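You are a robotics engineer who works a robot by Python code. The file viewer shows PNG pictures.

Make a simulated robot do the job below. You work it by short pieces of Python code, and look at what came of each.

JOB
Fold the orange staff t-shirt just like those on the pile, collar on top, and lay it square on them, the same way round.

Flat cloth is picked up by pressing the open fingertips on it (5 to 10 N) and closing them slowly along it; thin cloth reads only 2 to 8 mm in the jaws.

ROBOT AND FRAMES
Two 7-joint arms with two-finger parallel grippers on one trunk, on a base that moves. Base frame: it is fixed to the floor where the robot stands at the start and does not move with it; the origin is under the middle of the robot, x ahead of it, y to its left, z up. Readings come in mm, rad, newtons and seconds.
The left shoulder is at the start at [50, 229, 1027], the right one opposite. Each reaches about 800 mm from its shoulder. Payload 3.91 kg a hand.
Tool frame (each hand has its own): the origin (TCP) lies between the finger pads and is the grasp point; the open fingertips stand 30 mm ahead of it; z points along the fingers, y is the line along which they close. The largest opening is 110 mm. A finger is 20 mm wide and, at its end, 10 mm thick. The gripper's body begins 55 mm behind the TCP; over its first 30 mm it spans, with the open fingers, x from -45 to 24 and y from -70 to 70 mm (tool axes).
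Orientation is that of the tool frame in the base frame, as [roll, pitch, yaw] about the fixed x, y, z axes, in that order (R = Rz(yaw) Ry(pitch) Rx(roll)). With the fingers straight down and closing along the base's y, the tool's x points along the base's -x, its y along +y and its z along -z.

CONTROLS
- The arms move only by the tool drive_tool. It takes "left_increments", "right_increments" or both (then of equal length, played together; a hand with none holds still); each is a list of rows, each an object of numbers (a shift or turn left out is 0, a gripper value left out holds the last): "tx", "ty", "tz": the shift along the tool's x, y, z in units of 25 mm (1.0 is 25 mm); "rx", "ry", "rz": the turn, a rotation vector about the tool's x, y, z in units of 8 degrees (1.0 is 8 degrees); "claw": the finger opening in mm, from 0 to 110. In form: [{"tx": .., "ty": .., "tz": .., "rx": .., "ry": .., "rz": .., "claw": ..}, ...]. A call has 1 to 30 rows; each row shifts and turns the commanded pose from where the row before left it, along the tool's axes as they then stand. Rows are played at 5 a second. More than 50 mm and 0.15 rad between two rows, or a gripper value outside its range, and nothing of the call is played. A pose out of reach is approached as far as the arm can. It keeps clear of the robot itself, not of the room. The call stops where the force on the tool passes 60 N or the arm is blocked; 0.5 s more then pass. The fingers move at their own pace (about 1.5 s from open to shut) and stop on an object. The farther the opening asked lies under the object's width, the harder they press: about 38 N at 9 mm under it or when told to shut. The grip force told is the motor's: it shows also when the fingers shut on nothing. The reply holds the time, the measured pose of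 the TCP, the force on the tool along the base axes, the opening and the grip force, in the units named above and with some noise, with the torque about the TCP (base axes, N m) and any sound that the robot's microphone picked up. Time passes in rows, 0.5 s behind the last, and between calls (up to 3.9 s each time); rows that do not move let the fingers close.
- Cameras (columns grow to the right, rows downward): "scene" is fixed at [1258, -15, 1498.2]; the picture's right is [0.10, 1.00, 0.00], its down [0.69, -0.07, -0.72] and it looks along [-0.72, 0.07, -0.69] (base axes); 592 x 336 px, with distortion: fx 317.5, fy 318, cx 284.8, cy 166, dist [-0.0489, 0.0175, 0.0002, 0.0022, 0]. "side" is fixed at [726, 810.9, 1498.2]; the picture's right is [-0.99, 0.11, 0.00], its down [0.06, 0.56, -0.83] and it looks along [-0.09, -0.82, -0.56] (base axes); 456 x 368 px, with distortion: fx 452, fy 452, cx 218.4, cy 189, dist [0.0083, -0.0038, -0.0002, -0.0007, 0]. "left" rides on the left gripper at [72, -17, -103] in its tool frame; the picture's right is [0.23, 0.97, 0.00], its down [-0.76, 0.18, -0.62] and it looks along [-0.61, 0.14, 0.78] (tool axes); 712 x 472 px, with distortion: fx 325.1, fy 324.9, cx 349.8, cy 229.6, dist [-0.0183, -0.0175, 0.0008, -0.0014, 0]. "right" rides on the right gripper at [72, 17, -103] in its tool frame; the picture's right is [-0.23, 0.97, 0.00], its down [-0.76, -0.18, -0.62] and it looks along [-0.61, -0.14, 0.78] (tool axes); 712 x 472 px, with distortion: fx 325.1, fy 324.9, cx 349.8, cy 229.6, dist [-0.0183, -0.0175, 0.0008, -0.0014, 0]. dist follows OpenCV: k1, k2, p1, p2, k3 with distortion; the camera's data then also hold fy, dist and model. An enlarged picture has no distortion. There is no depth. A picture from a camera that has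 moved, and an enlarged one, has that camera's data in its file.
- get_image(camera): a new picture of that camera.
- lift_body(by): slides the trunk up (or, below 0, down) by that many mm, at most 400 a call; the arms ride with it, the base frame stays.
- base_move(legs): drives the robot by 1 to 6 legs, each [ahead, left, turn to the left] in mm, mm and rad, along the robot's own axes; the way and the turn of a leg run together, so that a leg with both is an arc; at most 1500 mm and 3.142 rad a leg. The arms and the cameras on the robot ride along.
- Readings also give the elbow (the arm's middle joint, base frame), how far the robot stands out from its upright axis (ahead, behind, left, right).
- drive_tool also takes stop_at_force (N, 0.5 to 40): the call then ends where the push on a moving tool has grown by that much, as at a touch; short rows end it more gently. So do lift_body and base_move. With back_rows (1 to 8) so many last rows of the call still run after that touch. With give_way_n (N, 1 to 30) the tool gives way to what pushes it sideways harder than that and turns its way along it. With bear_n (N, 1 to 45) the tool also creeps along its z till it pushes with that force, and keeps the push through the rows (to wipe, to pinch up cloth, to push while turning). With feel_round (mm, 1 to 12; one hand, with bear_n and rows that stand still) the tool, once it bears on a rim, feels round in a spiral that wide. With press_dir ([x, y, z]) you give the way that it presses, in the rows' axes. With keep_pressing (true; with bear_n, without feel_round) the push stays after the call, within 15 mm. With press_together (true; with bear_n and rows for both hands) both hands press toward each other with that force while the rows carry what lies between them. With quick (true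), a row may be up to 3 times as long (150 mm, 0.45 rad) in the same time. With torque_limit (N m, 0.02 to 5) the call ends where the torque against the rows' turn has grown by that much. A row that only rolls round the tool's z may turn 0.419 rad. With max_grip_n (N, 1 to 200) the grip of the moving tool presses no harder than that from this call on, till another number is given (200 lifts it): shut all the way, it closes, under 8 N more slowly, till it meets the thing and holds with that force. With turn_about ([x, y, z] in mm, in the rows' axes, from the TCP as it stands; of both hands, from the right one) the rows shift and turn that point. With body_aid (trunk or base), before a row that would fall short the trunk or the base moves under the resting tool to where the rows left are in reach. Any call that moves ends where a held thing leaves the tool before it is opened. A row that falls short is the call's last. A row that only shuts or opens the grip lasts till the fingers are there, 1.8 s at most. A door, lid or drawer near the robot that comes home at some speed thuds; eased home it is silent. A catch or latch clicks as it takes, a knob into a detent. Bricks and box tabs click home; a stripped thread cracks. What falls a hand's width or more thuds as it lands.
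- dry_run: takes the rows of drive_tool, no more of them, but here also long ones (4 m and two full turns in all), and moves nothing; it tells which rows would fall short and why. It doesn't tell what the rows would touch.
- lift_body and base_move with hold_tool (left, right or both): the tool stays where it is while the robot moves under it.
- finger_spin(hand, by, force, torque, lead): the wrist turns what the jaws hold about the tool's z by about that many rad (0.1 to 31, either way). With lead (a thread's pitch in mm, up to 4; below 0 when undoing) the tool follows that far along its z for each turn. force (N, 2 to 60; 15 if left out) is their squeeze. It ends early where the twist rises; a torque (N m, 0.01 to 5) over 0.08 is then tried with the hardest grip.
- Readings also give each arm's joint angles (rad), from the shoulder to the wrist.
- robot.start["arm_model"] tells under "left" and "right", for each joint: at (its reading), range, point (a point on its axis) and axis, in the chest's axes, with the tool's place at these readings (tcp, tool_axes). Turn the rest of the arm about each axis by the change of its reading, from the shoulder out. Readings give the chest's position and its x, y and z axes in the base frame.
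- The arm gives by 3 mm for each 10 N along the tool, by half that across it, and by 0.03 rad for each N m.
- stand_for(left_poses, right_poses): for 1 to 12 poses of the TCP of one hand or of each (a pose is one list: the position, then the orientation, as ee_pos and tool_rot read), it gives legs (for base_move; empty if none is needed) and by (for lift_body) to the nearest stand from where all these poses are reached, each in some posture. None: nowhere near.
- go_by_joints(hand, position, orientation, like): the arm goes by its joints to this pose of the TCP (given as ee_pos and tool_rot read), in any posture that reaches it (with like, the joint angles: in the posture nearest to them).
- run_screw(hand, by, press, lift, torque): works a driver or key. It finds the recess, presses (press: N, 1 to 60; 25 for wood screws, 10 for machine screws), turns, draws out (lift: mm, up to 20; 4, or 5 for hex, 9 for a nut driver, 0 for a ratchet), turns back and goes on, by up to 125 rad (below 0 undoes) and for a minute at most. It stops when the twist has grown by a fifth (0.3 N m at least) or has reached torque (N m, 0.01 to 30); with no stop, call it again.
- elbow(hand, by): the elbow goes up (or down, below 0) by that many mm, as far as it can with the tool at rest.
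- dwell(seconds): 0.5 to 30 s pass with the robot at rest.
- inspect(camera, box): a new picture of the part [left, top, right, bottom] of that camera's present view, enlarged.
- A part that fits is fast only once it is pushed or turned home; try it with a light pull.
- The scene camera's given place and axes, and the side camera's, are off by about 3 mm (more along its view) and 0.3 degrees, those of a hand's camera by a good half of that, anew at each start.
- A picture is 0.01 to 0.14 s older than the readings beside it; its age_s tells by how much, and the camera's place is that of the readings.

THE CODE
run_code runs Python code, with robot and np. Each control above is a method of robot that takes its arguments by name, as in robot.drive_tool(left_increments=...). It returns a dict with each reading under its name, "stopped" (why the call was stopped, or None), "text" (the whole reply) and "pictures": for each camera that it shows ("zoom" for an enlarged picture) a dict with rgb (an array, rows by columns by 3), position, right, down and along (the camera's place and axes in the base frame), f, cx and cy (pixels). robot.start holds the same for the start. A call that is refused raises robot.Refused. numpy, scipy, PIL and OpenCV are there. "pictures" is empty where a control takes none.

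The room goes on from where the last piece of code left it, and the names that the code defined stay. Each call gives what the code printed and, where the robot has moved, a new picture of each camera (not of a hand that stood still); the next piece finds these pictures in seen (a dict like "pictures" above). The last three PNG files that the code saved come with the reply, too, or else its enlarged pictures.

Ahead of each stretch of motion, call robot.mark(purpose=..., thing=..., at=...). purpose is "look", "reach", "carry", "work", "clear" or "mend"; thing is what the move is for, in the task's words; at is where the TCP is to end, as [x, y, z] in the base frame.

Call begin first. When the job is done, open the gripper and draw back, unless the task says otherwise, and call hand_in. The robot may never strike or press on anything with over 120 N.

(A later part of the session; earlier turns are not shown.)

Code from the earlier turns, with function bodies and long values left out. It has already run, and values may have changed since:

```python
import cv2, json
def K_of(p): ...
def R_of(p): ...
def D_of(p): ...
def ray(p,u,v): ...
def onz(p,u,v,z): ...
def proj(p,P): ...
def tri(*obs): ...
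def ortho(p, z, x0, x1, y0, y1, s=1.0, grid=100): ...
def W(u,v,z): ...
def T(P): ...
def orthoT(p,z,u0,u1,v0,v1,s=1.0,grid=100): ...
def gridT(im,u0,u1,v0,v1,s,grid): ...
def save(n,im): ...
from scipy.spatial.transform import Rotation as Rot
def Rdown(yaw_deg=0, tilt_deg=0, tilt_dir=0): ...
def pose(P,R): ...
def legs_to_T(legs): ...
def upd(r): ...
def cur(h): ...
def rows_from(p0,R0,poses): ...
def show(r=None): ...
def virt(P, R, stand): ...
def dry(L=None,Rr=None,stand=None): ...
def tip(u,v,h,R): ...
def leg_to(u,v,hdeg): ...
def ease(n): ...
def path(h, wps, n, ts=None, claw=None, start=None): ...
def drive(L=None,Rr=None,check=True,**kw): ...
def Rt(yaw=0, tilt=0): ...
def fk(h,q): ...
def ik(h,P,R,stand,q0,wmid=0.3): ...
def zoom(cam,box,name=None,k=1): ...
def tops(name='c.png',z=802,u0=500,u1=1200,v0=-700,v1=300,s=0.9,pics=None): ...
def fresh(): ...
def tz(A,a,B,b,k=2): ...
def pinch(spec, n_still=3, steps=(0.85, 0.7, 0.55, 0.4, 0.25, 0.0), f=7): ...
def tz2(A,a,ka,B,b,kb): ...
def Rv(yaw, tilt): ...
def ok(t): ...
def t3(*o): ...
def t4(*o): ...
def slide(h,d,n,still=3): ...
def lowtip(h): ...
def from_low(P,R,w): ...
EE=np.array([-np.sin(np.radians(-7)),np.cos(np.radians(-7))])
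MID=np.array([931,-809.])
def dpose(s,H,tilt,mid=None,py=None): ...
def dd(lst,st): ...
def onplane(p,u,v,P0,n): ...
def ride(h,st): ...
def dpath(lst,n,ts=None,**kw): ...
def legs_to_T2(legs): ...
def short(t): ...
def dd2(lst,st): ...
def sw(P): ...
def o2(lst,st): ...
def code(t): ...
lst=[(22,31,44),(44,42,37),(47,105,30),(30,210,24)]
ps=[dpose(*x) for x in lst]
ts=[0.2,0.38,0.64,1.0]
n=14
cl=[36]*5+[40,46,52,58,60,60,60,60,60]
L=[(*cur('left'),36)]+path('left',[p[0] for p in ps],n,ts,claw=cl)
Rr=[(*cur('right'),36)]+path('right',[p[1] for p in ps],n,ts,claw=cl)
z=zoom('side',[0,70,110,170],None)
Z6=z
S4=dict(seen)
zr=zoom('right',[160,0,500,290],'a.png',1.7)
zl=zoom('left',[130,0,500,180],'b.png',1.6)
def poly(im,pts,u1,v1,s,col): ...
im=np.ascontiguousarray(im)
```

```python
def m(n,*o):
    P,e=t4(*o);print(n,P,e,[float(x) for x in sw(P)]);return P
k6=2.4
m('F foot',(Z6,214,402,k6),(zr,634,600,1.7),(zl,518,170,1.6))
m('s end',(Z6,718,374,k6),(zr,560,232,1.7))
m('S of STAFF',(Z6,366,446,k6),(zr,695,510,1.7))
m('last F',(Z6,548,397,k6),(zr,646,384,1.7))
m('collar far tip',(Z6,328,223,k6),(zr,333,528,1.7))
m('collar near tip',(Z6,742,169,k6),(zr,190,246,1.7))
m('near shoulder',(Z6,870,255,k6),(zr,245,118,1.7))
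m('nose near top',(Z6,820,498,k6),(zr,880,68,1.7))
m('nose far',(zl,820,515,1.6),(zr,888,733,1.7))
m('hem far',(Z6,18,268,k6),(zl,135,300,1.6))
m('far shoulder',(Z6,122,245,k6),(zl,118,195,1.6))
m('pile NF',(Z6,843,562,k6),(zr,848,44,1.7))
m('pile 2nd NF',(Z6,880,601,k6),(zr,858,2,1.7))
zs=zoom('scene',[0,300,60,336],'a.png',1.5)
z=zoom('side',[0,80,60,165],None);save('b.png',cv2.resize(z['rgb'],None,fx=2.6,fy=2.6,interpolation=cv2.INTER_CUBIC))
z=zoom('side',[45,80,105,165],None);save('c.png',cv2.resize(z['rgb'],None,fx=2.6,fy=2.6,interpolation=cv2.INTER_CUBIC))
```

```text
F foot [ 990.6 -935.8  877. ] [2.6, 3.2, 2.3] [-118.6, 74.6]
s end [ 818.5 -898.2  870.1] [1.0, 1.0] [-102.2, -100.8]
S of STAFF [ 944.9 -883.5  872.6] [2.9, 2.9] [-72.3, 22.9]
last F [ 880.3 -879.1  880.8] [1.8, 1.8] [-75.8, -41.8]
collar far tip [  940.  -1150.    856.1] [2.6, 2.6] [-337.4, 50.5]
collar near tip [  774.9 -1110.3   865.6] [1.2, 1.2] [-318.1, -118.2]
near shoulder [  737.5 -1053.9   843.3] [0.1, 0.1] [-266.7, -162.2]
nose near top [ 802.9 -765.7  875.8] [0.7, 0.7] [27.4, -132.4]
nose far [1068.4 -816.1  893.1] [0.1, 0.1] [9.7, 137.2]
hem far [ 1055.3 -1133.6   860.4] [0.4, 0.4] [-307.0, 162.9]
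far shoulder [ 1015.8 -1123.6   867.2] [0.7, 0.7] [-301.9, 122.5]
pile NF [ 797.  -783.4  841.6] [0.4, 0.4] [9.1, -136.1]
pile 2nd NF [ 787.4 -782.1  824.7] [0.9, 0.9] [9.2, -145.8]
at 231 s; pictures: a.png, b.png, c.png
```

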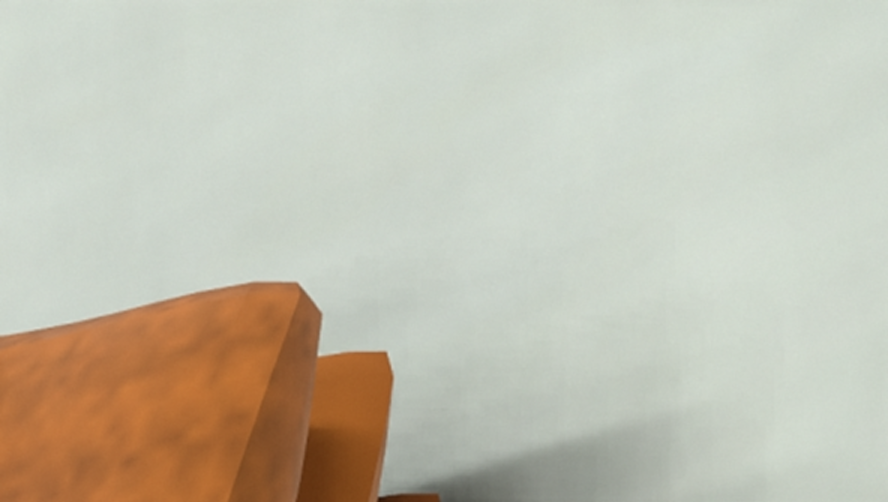

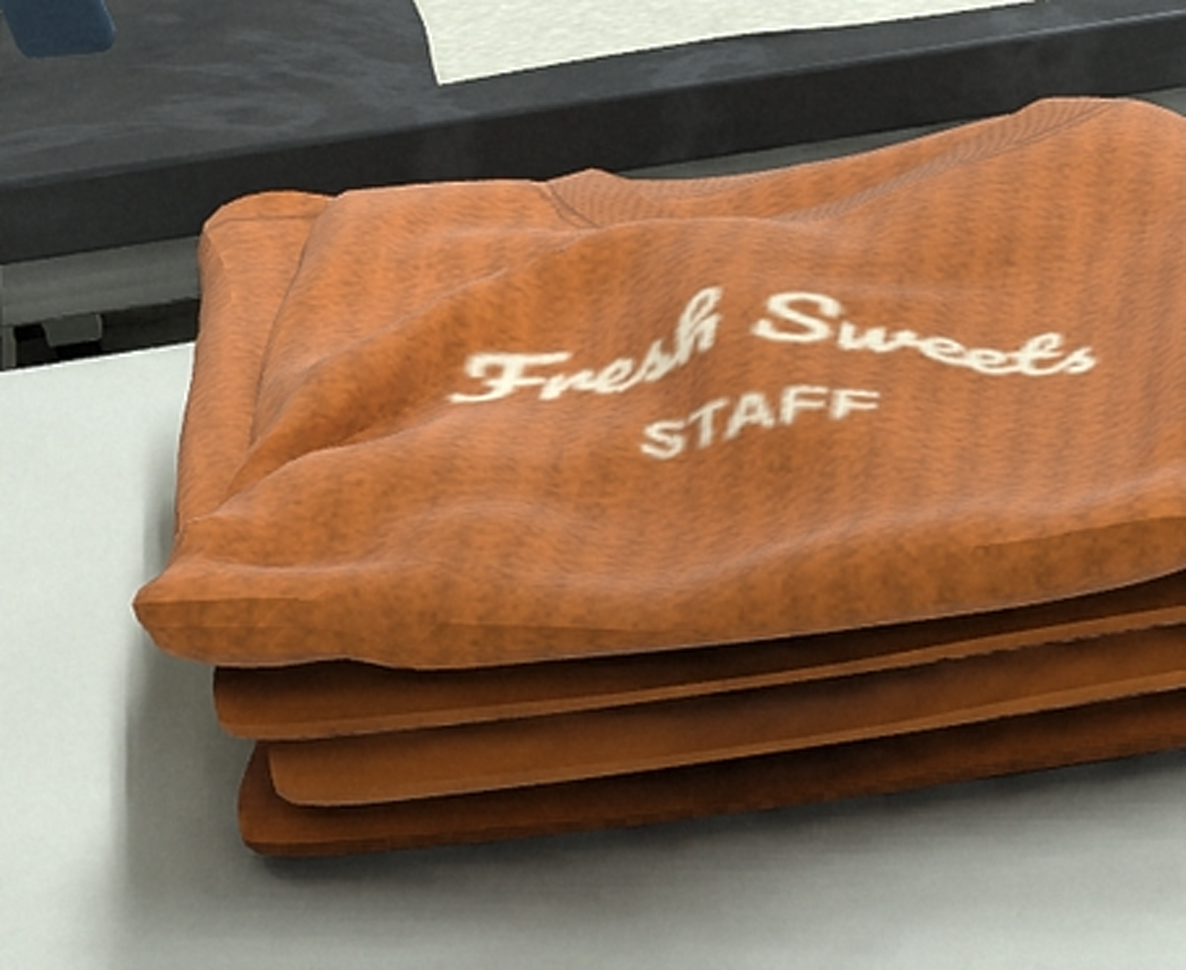

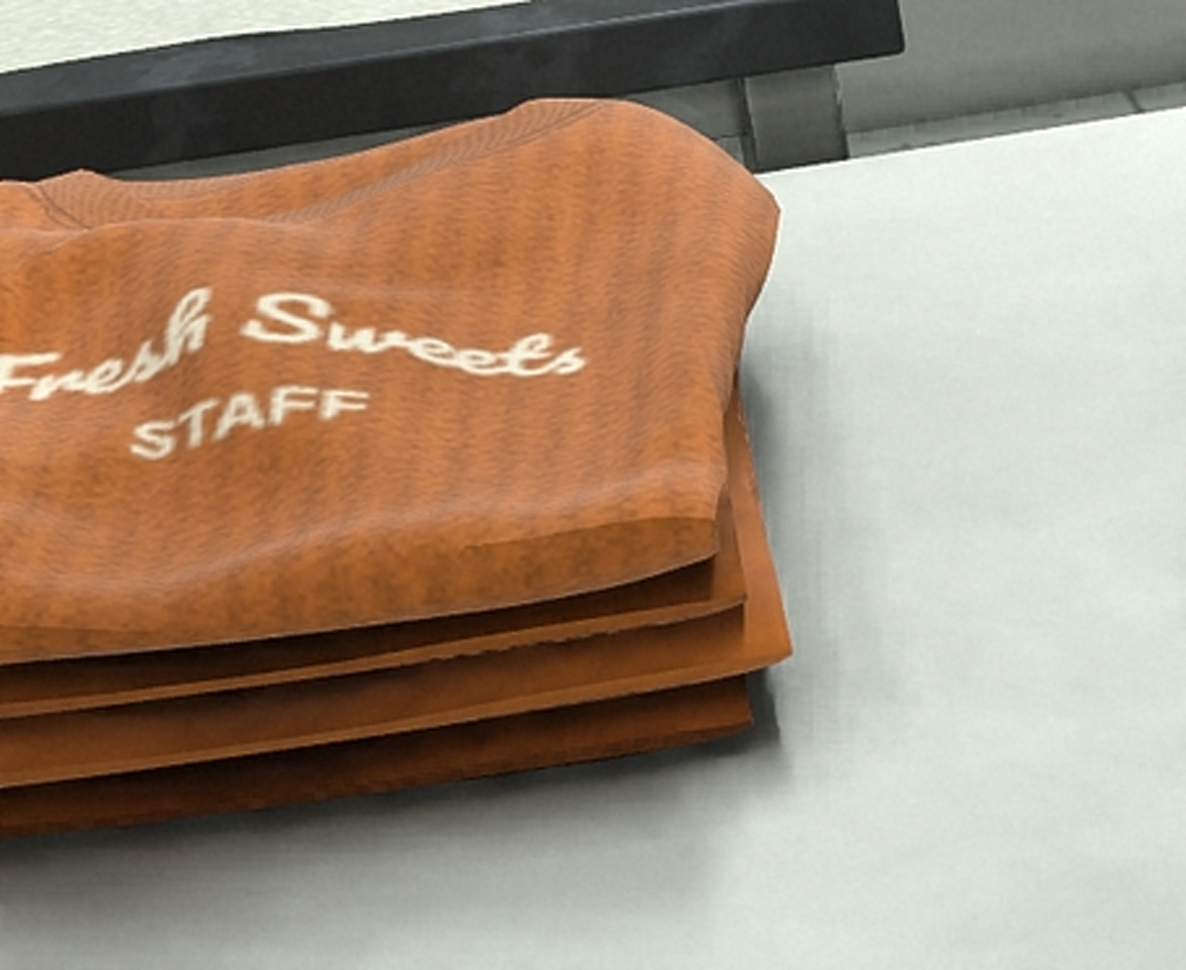

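```python
FL=np.array([EE[1],-EE[0]])
def SL(s,l): return MID+EE*s+FL*l
print(SL(-250,60),SL(-250,90))
```

```text
[  960.08543325 -1064.44869851] [  989.8618178  -1068.10477882]
at 231 s; pictures: none, as the robot has not moved
```

```python
Rs=Rt(-7,12)
c=SL(-240,58)
print(T(Rs[:,2]).round(2),T(Rs[:,1]).round(2))
m1=SL(-130,0)
wps=[tip(m1[0],m1[1],200,Rot.from_rotvec(0.5*Rot.from_matrix(Rs@cur('right')[1].T).as_rotvec()).as_matrix()@cur('right')[1]),tip(c[0]-2,c[1]+4,120,Rs),tip(c[0],c[1],86,Rs)]
Rr=path('right',wps,14,claw=(60,60))
c2=SL(-240,90)
test=Rr+[(*tip(c[0],c[1],55,Rs),60),(*tip(c2[0],c2[1],55,Rs),60),(*tip(c2[0],c2[1],100,Rs),60)]
t=robot.dry_run(right_increments=rows_from(*cur('right'),test))['text'];print(t[:400])
if 'every row' in t:
    robot.mark(purpose='reach',thing='orange staff t-shirt (top half, to square it)',at=[float(x) for x in tip(c[0],c[1],62,Rs)[0]])
    r=drive(None,Rr)
    z=zoom('side',[0,70,110,170],None)
    save('a.png',cv2.resize(z['rgb'],None,fx=2.4,fy=2.4,interpolation=cv2.INTER_CUBIC));Z7=z
```

```text
[ 0.21 -0.03 -0.98] [0.12 0.99 0.  ]
every row is in reach
stopped: None t 234.2
left T [1039.8 -781.8 1095.6] tip [1038.  -793.7 1068.1] z [-0.06 -0.4  -0.92] y [ 0.13  0.91 -0.4 ] F [-0.1 -0.1  0. ] w 60.8 g 0.0 q [1.76, 0.09, -1.49, 0.49, 1.94, -1.57, 0.55] elb [ 805. -546. 1206.]
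right T [  953.9 -1052.8   915.2] tip [  960.1 -1053.6   885.9] z [ 0.21 -0.03 -0.98] y [ 0.12  0.99 -0.  ] F [-0.7 -0.1 -0.1] w 60.8 g 0.1 q [1.7, 0.54, -1.97, 1.18, -1.44, 1.13, -2.63] elb [  635. -1131.  1174.]
base [ 403.2 -690.6] -13.3 chest z 1146.3 [680.0, 300.0, 300.0, 440.0]
at 234 s; pictures: scene, right, side, a.png
```

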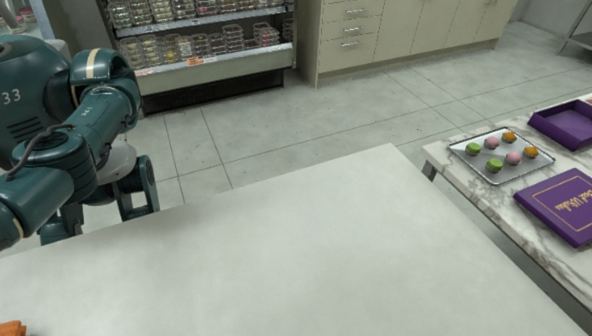

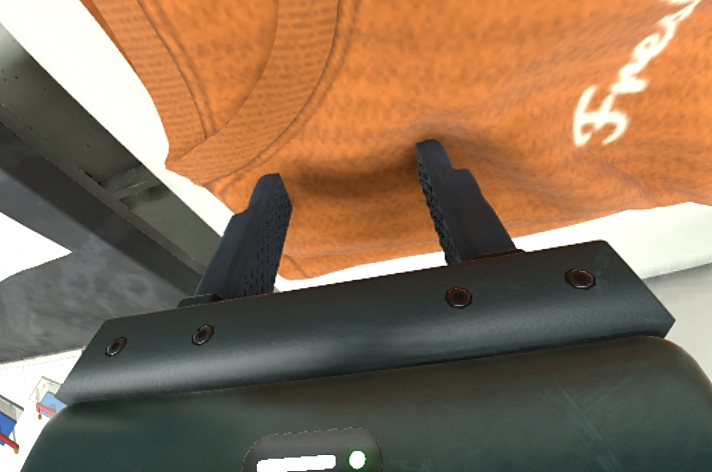

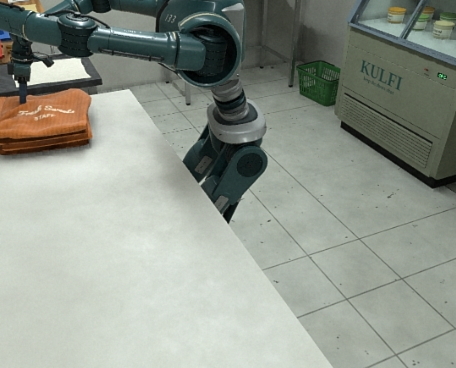

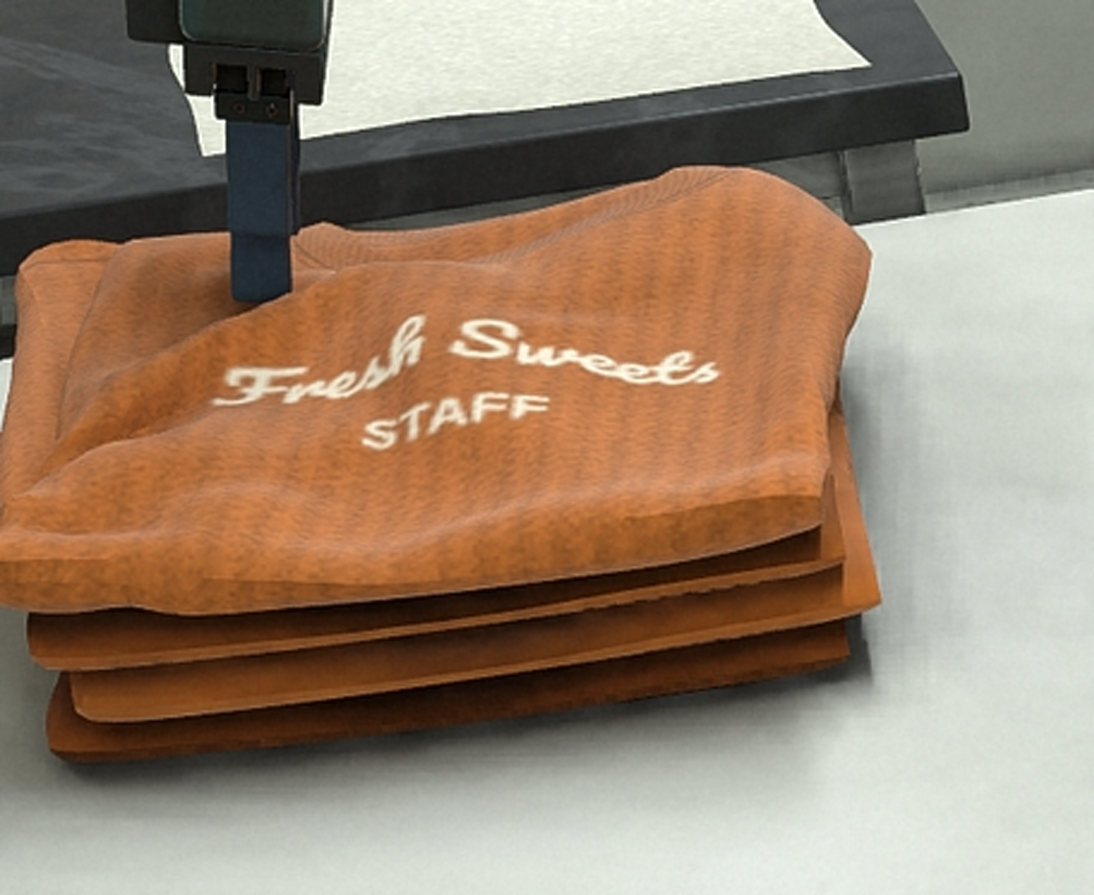

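```python
robot.mark(purpose='work',thing='orange staff t-shirt (smooth the top half square)',at=[float(x) for x in tip(c2[0],c2[1],62,Rs)[0]])
hs=[80,76,72,69,67,65,63.5,62,60.5,59,57.5,56,54.5,53,51.5]
r=drive(None,[(*tip(c[0],c[1],h,Rs),None) for h in hs],stop_at_force=1.5)
print(r['text'][-500:])
z=zoom('side',[0,70,110,170],None)
save('a.png',cv2.resize(z['rgb'],None,fx=2.4,fy=2.4,interpolation=cv2.INTER_CUBIC));Z8=z
```

```text
stopped: stopped in row 7 (right hand): the force on the tool changed by as much as was asked; the commanded pose now lies on the row's line, as far along as the tool got t 236.1
left T [1039.7 -781.7 1095.6] tip [1037.9 -793.7 1068.1] z [-0.06 -0.4  -0.92] y [ 0.13  0.91 -0.4 ] F [ 0.   0.  -0.1] w 60.8 g 0.1 q [1.76, 0.09, -1.49, 0.49, 1.94, -1.57, 0.54] elb [ 805. -546. 1206.]
right T [  953.5 -1053.3   899.5] tip [  959.7 -1054.    870.2] z [ 0.21 -0.02 -0.98] y [0.12 0.99 0.  ] F [-0.8 -0.3  1.3] w 59.7 g 0.0 q [1.67, 0.53, -1.97, 1.17, -1.45, 1.1, -2.62] elb [  636. -1131.  1166.]
base [ 403.2 -690.6] -13.3 chest z 1146.3 [680.0, 300.0, 300.0, 440.0]
.9]
right joints allow a turn about the tool's z of: [5.76, -0.349]
trunk travel left (down, up): [-366.0, 137.0]
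robot x, y, heading: [587.5, -542.5, 0.065]
stands out: [680.0, 300.0, 300.0, 440.0]
chest position: [589.9, -546.9, 1146.3]
chest axes: [[0.9979, 0.0648, 0.0002], [-0.0648, 0.9979, 0.0], [-0.0002, 0.0, 1.0]]
stops so far: 2
stopped in row 7 (right hand): the force on the tool changed by as much as was asked; the commanded pose now lies on the row's line, as far along as the tool got
at 236 s; pictures: scene, right, side, a.png
```

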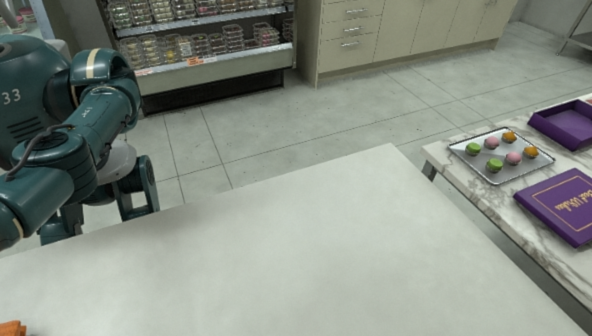

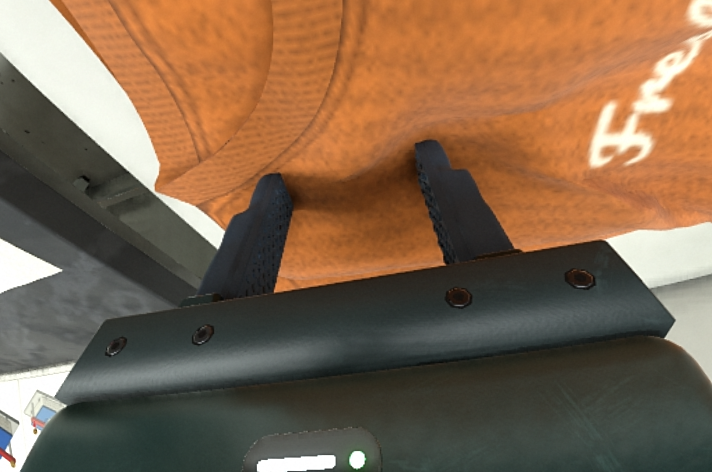

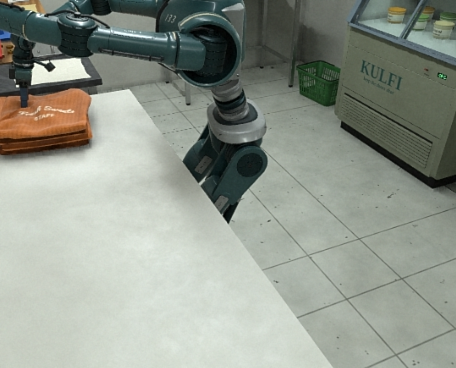

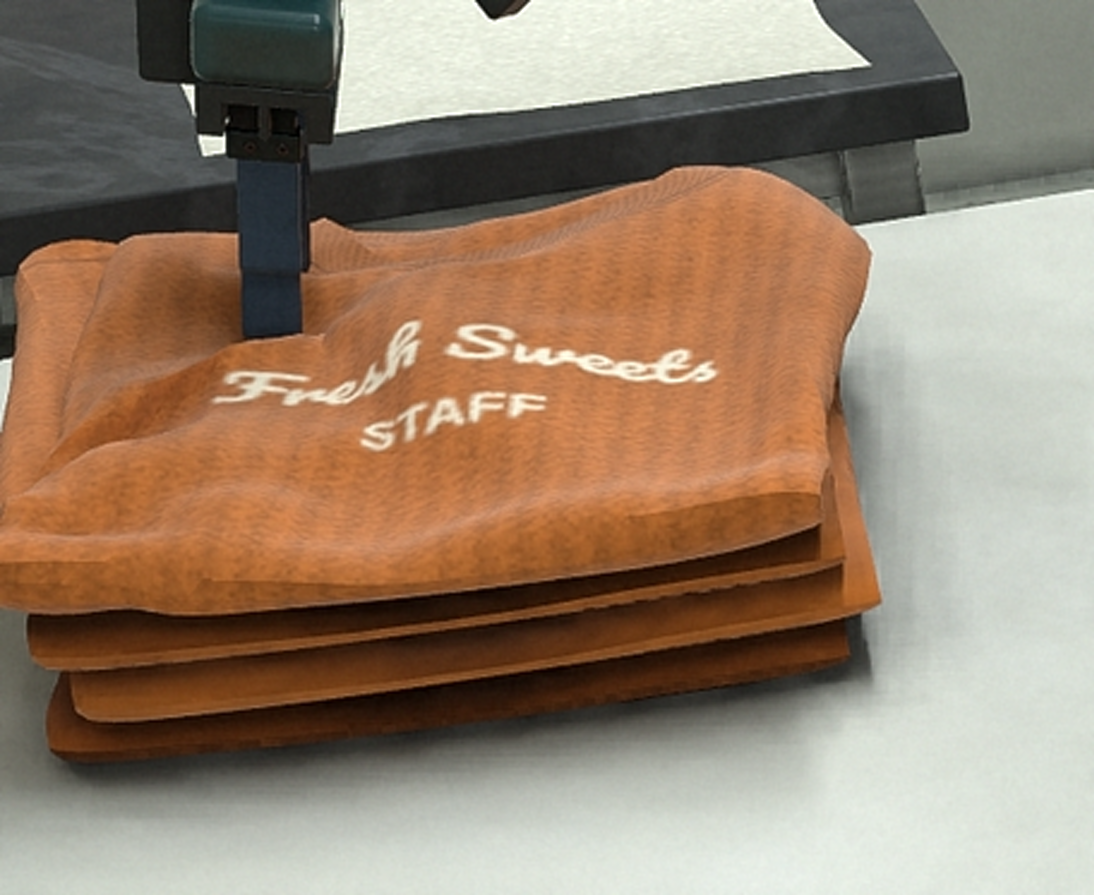

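```python
r=drive(None,slide('right',FL*14,4,still=0))
z=zoom('side',[0,70,110,170],None)
save('a.png',cv2.resize(z['rgb'],None,fx=2.4,fy=2.4,interpolation=cv2.INTER_CUBIC));Z9=z
```

```text
stopped: None t 237.5
left T [1039.5 -781.8 1095.8] tip [1037.8 -793.7 1068.3] z [-0.06 -0.4  -0.92] y [ 0.13  0.91 -0.4 ] F [-0.1  0.   0.1] w 60.8 g 0.1 q [1.76, 0.09, -1.49, 0.49, 1.94, -1.57, 0.55] elb [ 805. -546. 1206.]
right T [  966.7 -1054.6   899.5] tip [  972.9 -1055.3   870.1] z [ 0.21 -0.02 -0.98] y [0.12 0.99 0.  ] F [-2.1  0.2  1.1] w 59.7 g 0.0 q [1.65, 0.49, -1.96, 1.08, -1.44, 1.11, -2.67] elb [  646. -1121.  1161.]
base [ 403.2 -690.6] -13.3 chest z 1146.3 [680.0, 300.0, 300.0, 430.0]
at 238 s; pictures: scene, right, side, a.png
```

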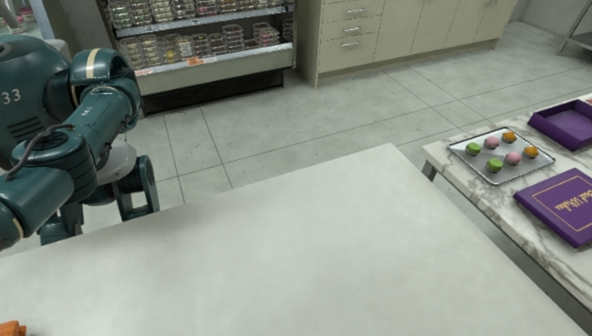

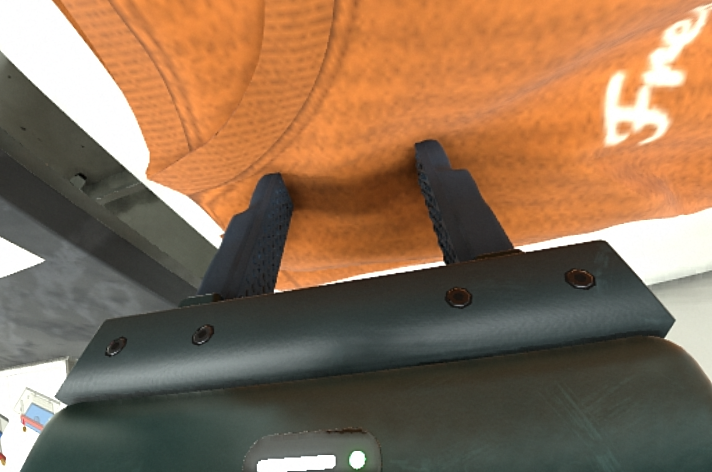

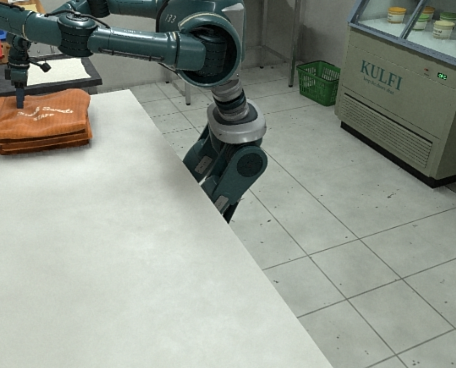

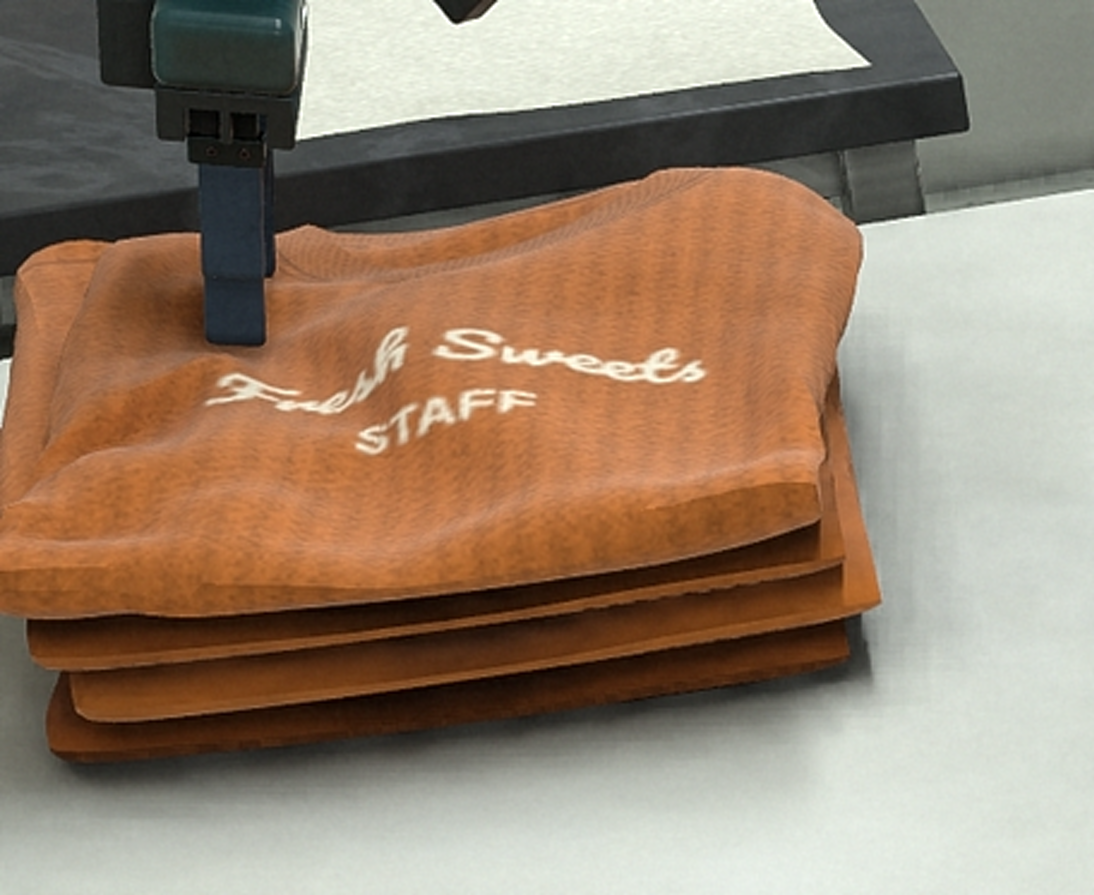

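```python
p,R=cur('right')
r=drive(None,[(p+W(*(FL*22*t),-0.8*min(1,2*t)),R,None) for t in np.arange(1,7)/6])
z=zoom('side',[0,70,110,170],None)
save('a.png',cv2.resize(z['rgb'],None,fx=2.4,fy=2.4,interpolation=cv2.INTER_CUBIC));Z10=z
pl=robot.get_image(camera='left')['pictures']['left'];zl2=zoom('left',[130,0,500,180],'b.png',1.6)
```

```text
stopped: None t 240.2
left T [1039.5 -781.8 1095.8] tip [1037.7 -793.7 1068.3] z [-0.06 -0.4  -0.92] y [ 0.13  0.91 -0.4 ] F [0.1 0.1 0.1] w 60.8 g 0.0 q [1.76, 0.09, -1.49, 0.49, 1.94, -1.57, 0.55] elb [ 805. -546. 1206.]
right T [  987.6 -1057.4   899.3] tip [  993.8 -1058.    869.9] z [ 0.21 -0.02 -0.98] y [0.12 0.99 0.  ] F [-2.7 -0.   2. ] w 59.7 g 0.1 q [1.61, 0.41, -1.93, 0.91, -1.4, 1.13, -2.76] elb [  660. -1101.  1152.]
base [ 403.2 -690.6] -13.3 chest z 1146.5 [680.0, 300.0, 300.0, 400.0]
at 241 s; pictures: scene, right, side, a.png, b.png
```

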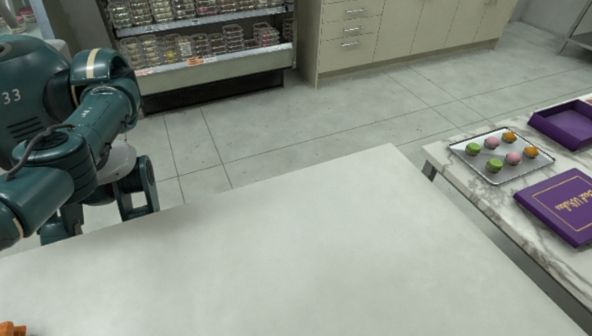

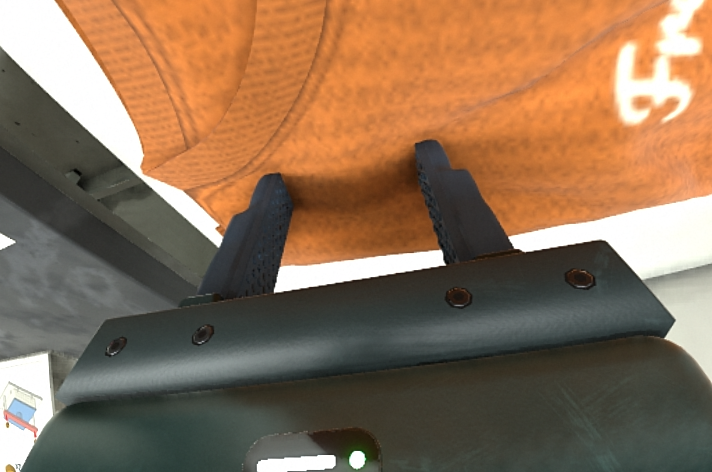

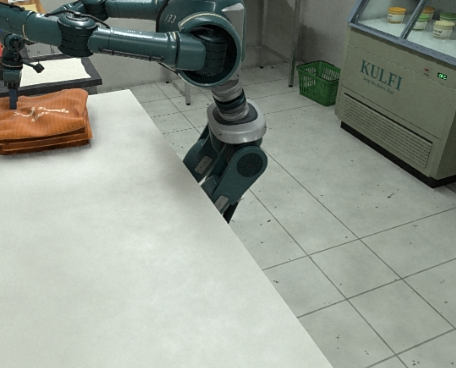

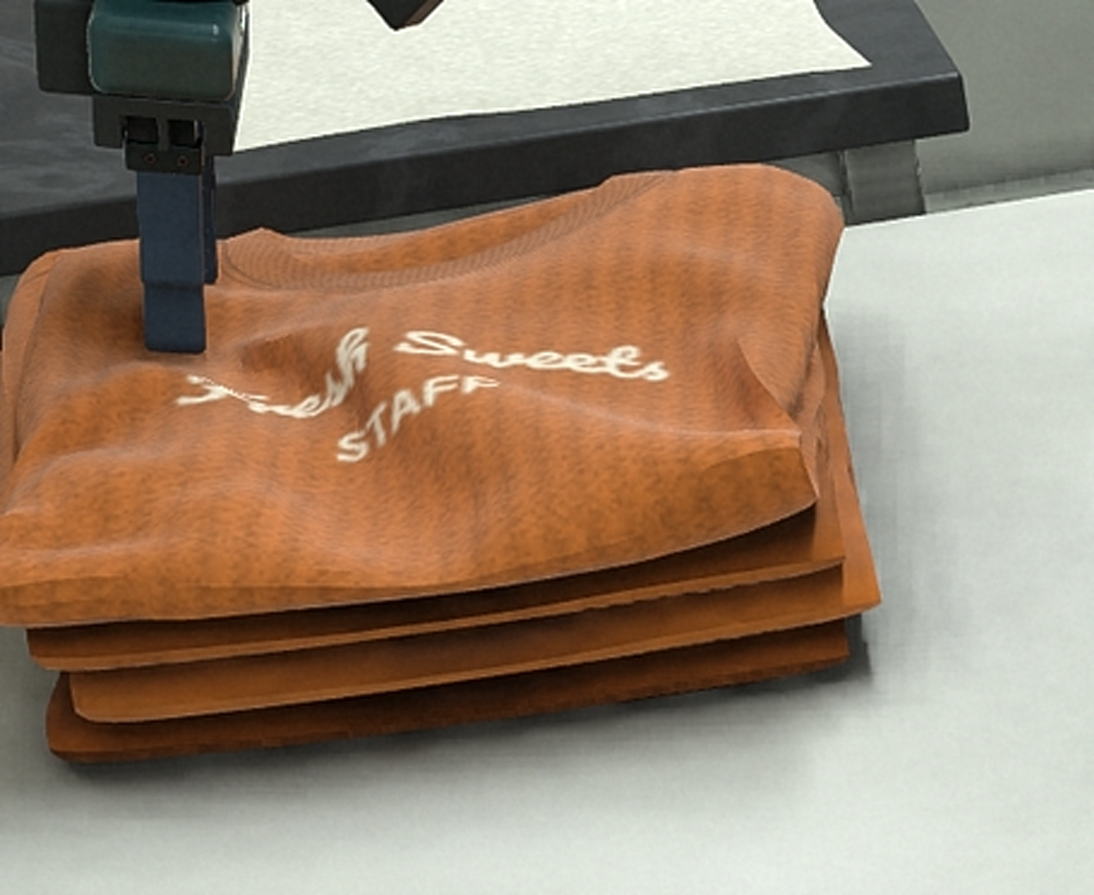

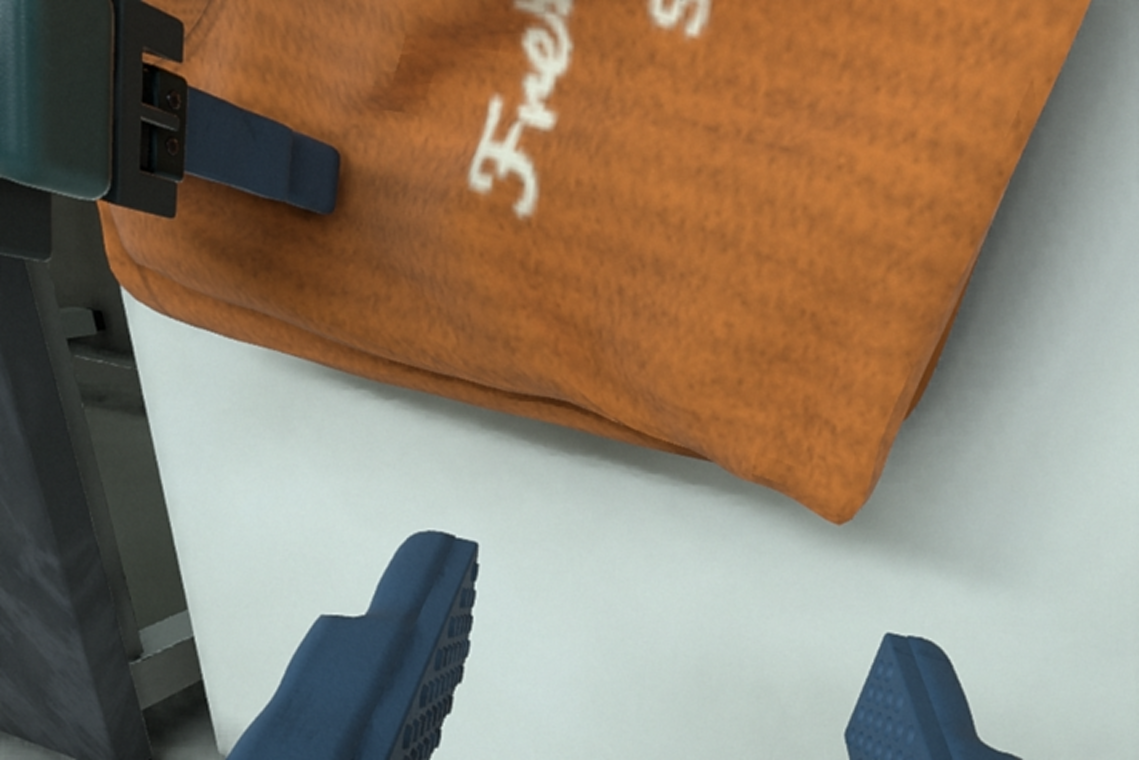

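```python
p,R=cur('right')
d=EE*13-FL*1
r=drive(None,[(p+W(*(d*t),-0.3),R,None) for t in np.arange(1,5)/4])
z=zoom('side',[0,70,110,170],None)
save('a.png',cv2.resize(z['rgb'],None,fx=2.4,fy=2.4,interpolation=cv2.INTER_CUBIC));Z11=z
zl2=zoom('left',[130,0,500,180],'b.png',1.6)
```

```text
stopped: None t 246.6
left T [1039.5 -781.9 1095.8] tip [1037.8 -793.8 1068.3] z [-0.06 -0.4  -0.92] y [ 0.13  0.91 -0.4 ] F [-0.1  0.1  0. ] w 60.8 g 0.1 q [1.76, 0.09, -1.49, 0.49, 1.94, -1.57, 0.55] elb [ 805. -546. 1206.]
right T [  989.1 -1045.7   899.2] tip [  995.3 -1046.5   869.9] z [ 0.21 -0.03 -0.98] y [ 0.12  0.99 -0.  ] F [-1.  -2.4  2.4] w 59.4 g 0.0 q [1.62, 0.39, -1.93, 0.92, -1.41, 1.13, -2.73] elb [  663. -1096.  1153.]
base [ 403.2 -690.6] -13.3 chest z 1146.5 [680.0, 300.0, 300.0, 400.0]
at 247 s; pictures: scene, right, side, a.png, b.png
```

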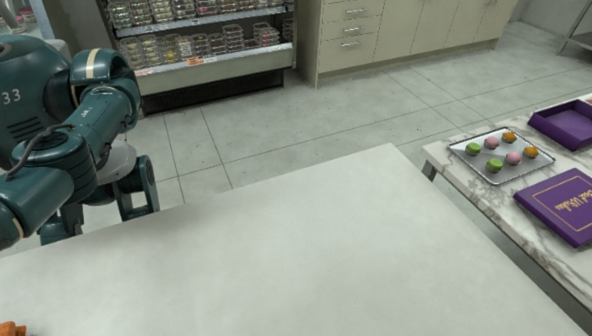

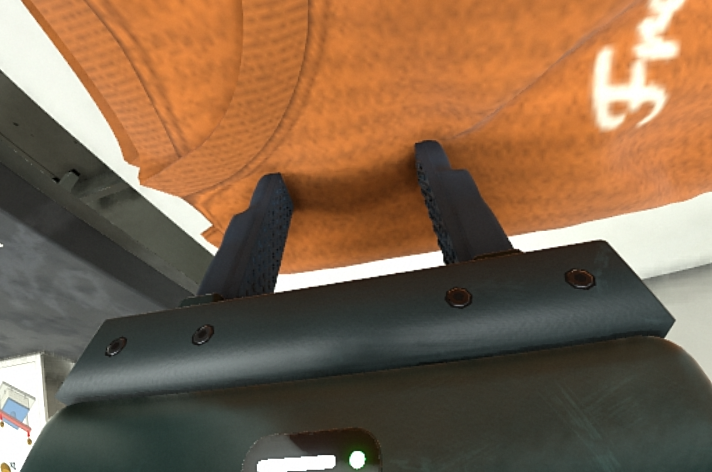

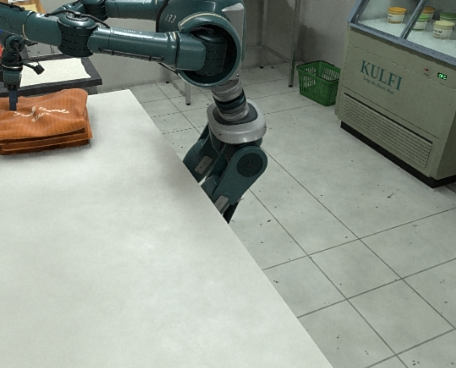

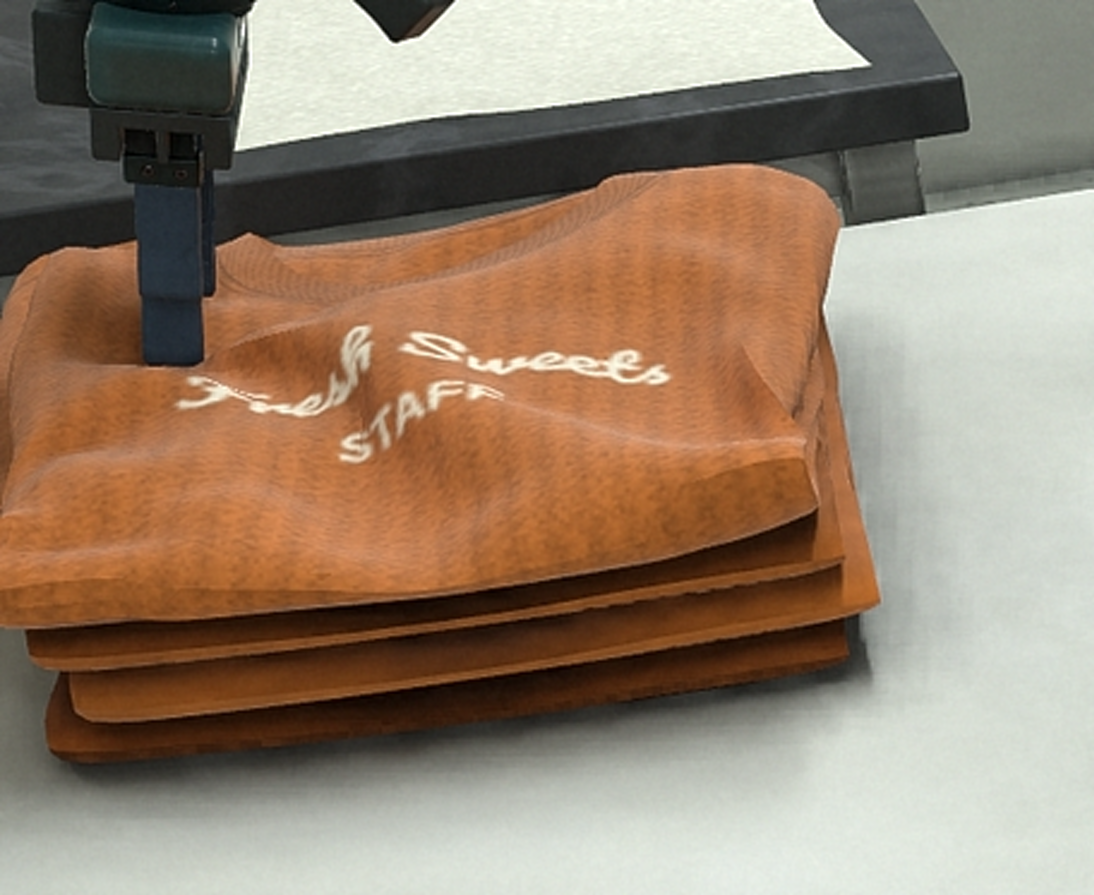

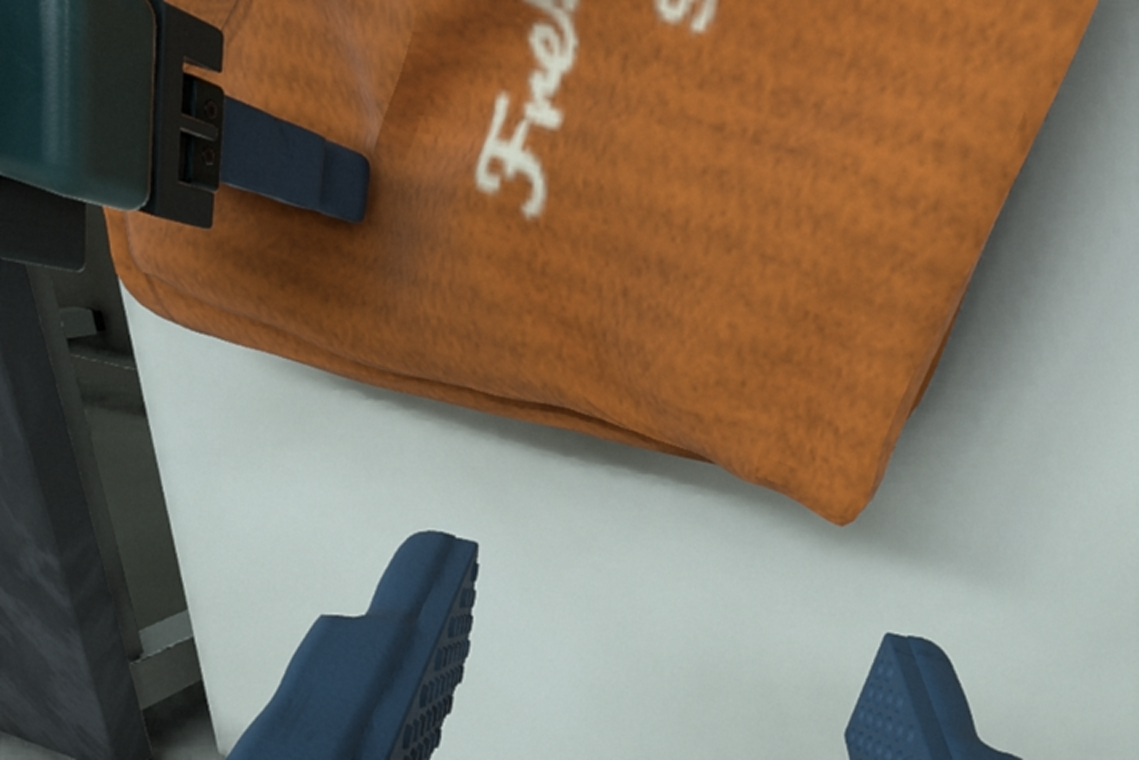

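```python
p,R=cur('right');t0=T(p+30*R[:,2])
e=SL(-90,-60);Rs2=Rt(-7,6)
robot.mark(purpose='reach',thing='orange staff t-shirt (raised corner of the fold)',at=[float(x) for x in tip(*SL(-40,-100),90,Rs2)[0]])
Rr=path('right',[tip(t0[0]-2,t0[1]+1,108,Rs),tip(*SL(-170,25),165,Rt(-7,9)),tip(e[0],e[1],175,Rs2)],11,claw=(60,60))
r=drive(None,Rr)
z=zoom('side',[0,70,110,170],None)
save('a.png',cv2.resize(z['rgb'],None,fx=2.4,fy=2.4,interpolation=cv2.INTER_CUBIC));Z12=z
zl2=zoom('left',[130,0,500,180],'b.png',1.6)
zs=zoom('scene',[0,300,60,336],'c.png',1.5)
```

```text
stopped: None t 249.7
left T [1039.7 -781.9 1095.6] tip [1038.  -793.8 1068.1] z [-0.06 -0.4  -0.92] y [ 0.13  0.91 -0.4 ] F [ 0.2 -0.1  0.1] w 60.8 g 0.0 q [1.76, 0.09, -1.49, 0.5, 1.94, -1.57, 0.55] elb [ 805. -546. 1207.]
right T [ 857.4 -890.7 1005.1] tip [ 860.8 -890.9  975.3] z [ 0.11 -0.01 -0.99] y [0.12 0.99 0.01] F [-0.6 -0.  -0.2] w 59.7 g 0.0 q [1.92, 0.46, -1.88, 1.66, -1.36, 1.34, -2.1] elb [  636. -1110.  1240.]
base [ 403.2 -690.6] -13.3 chest z 1146.9 [680.0, 300.0, 300.0, 410.0]
at 250 s; pictures: scene, right, side, a.png, b.png, c.png
```

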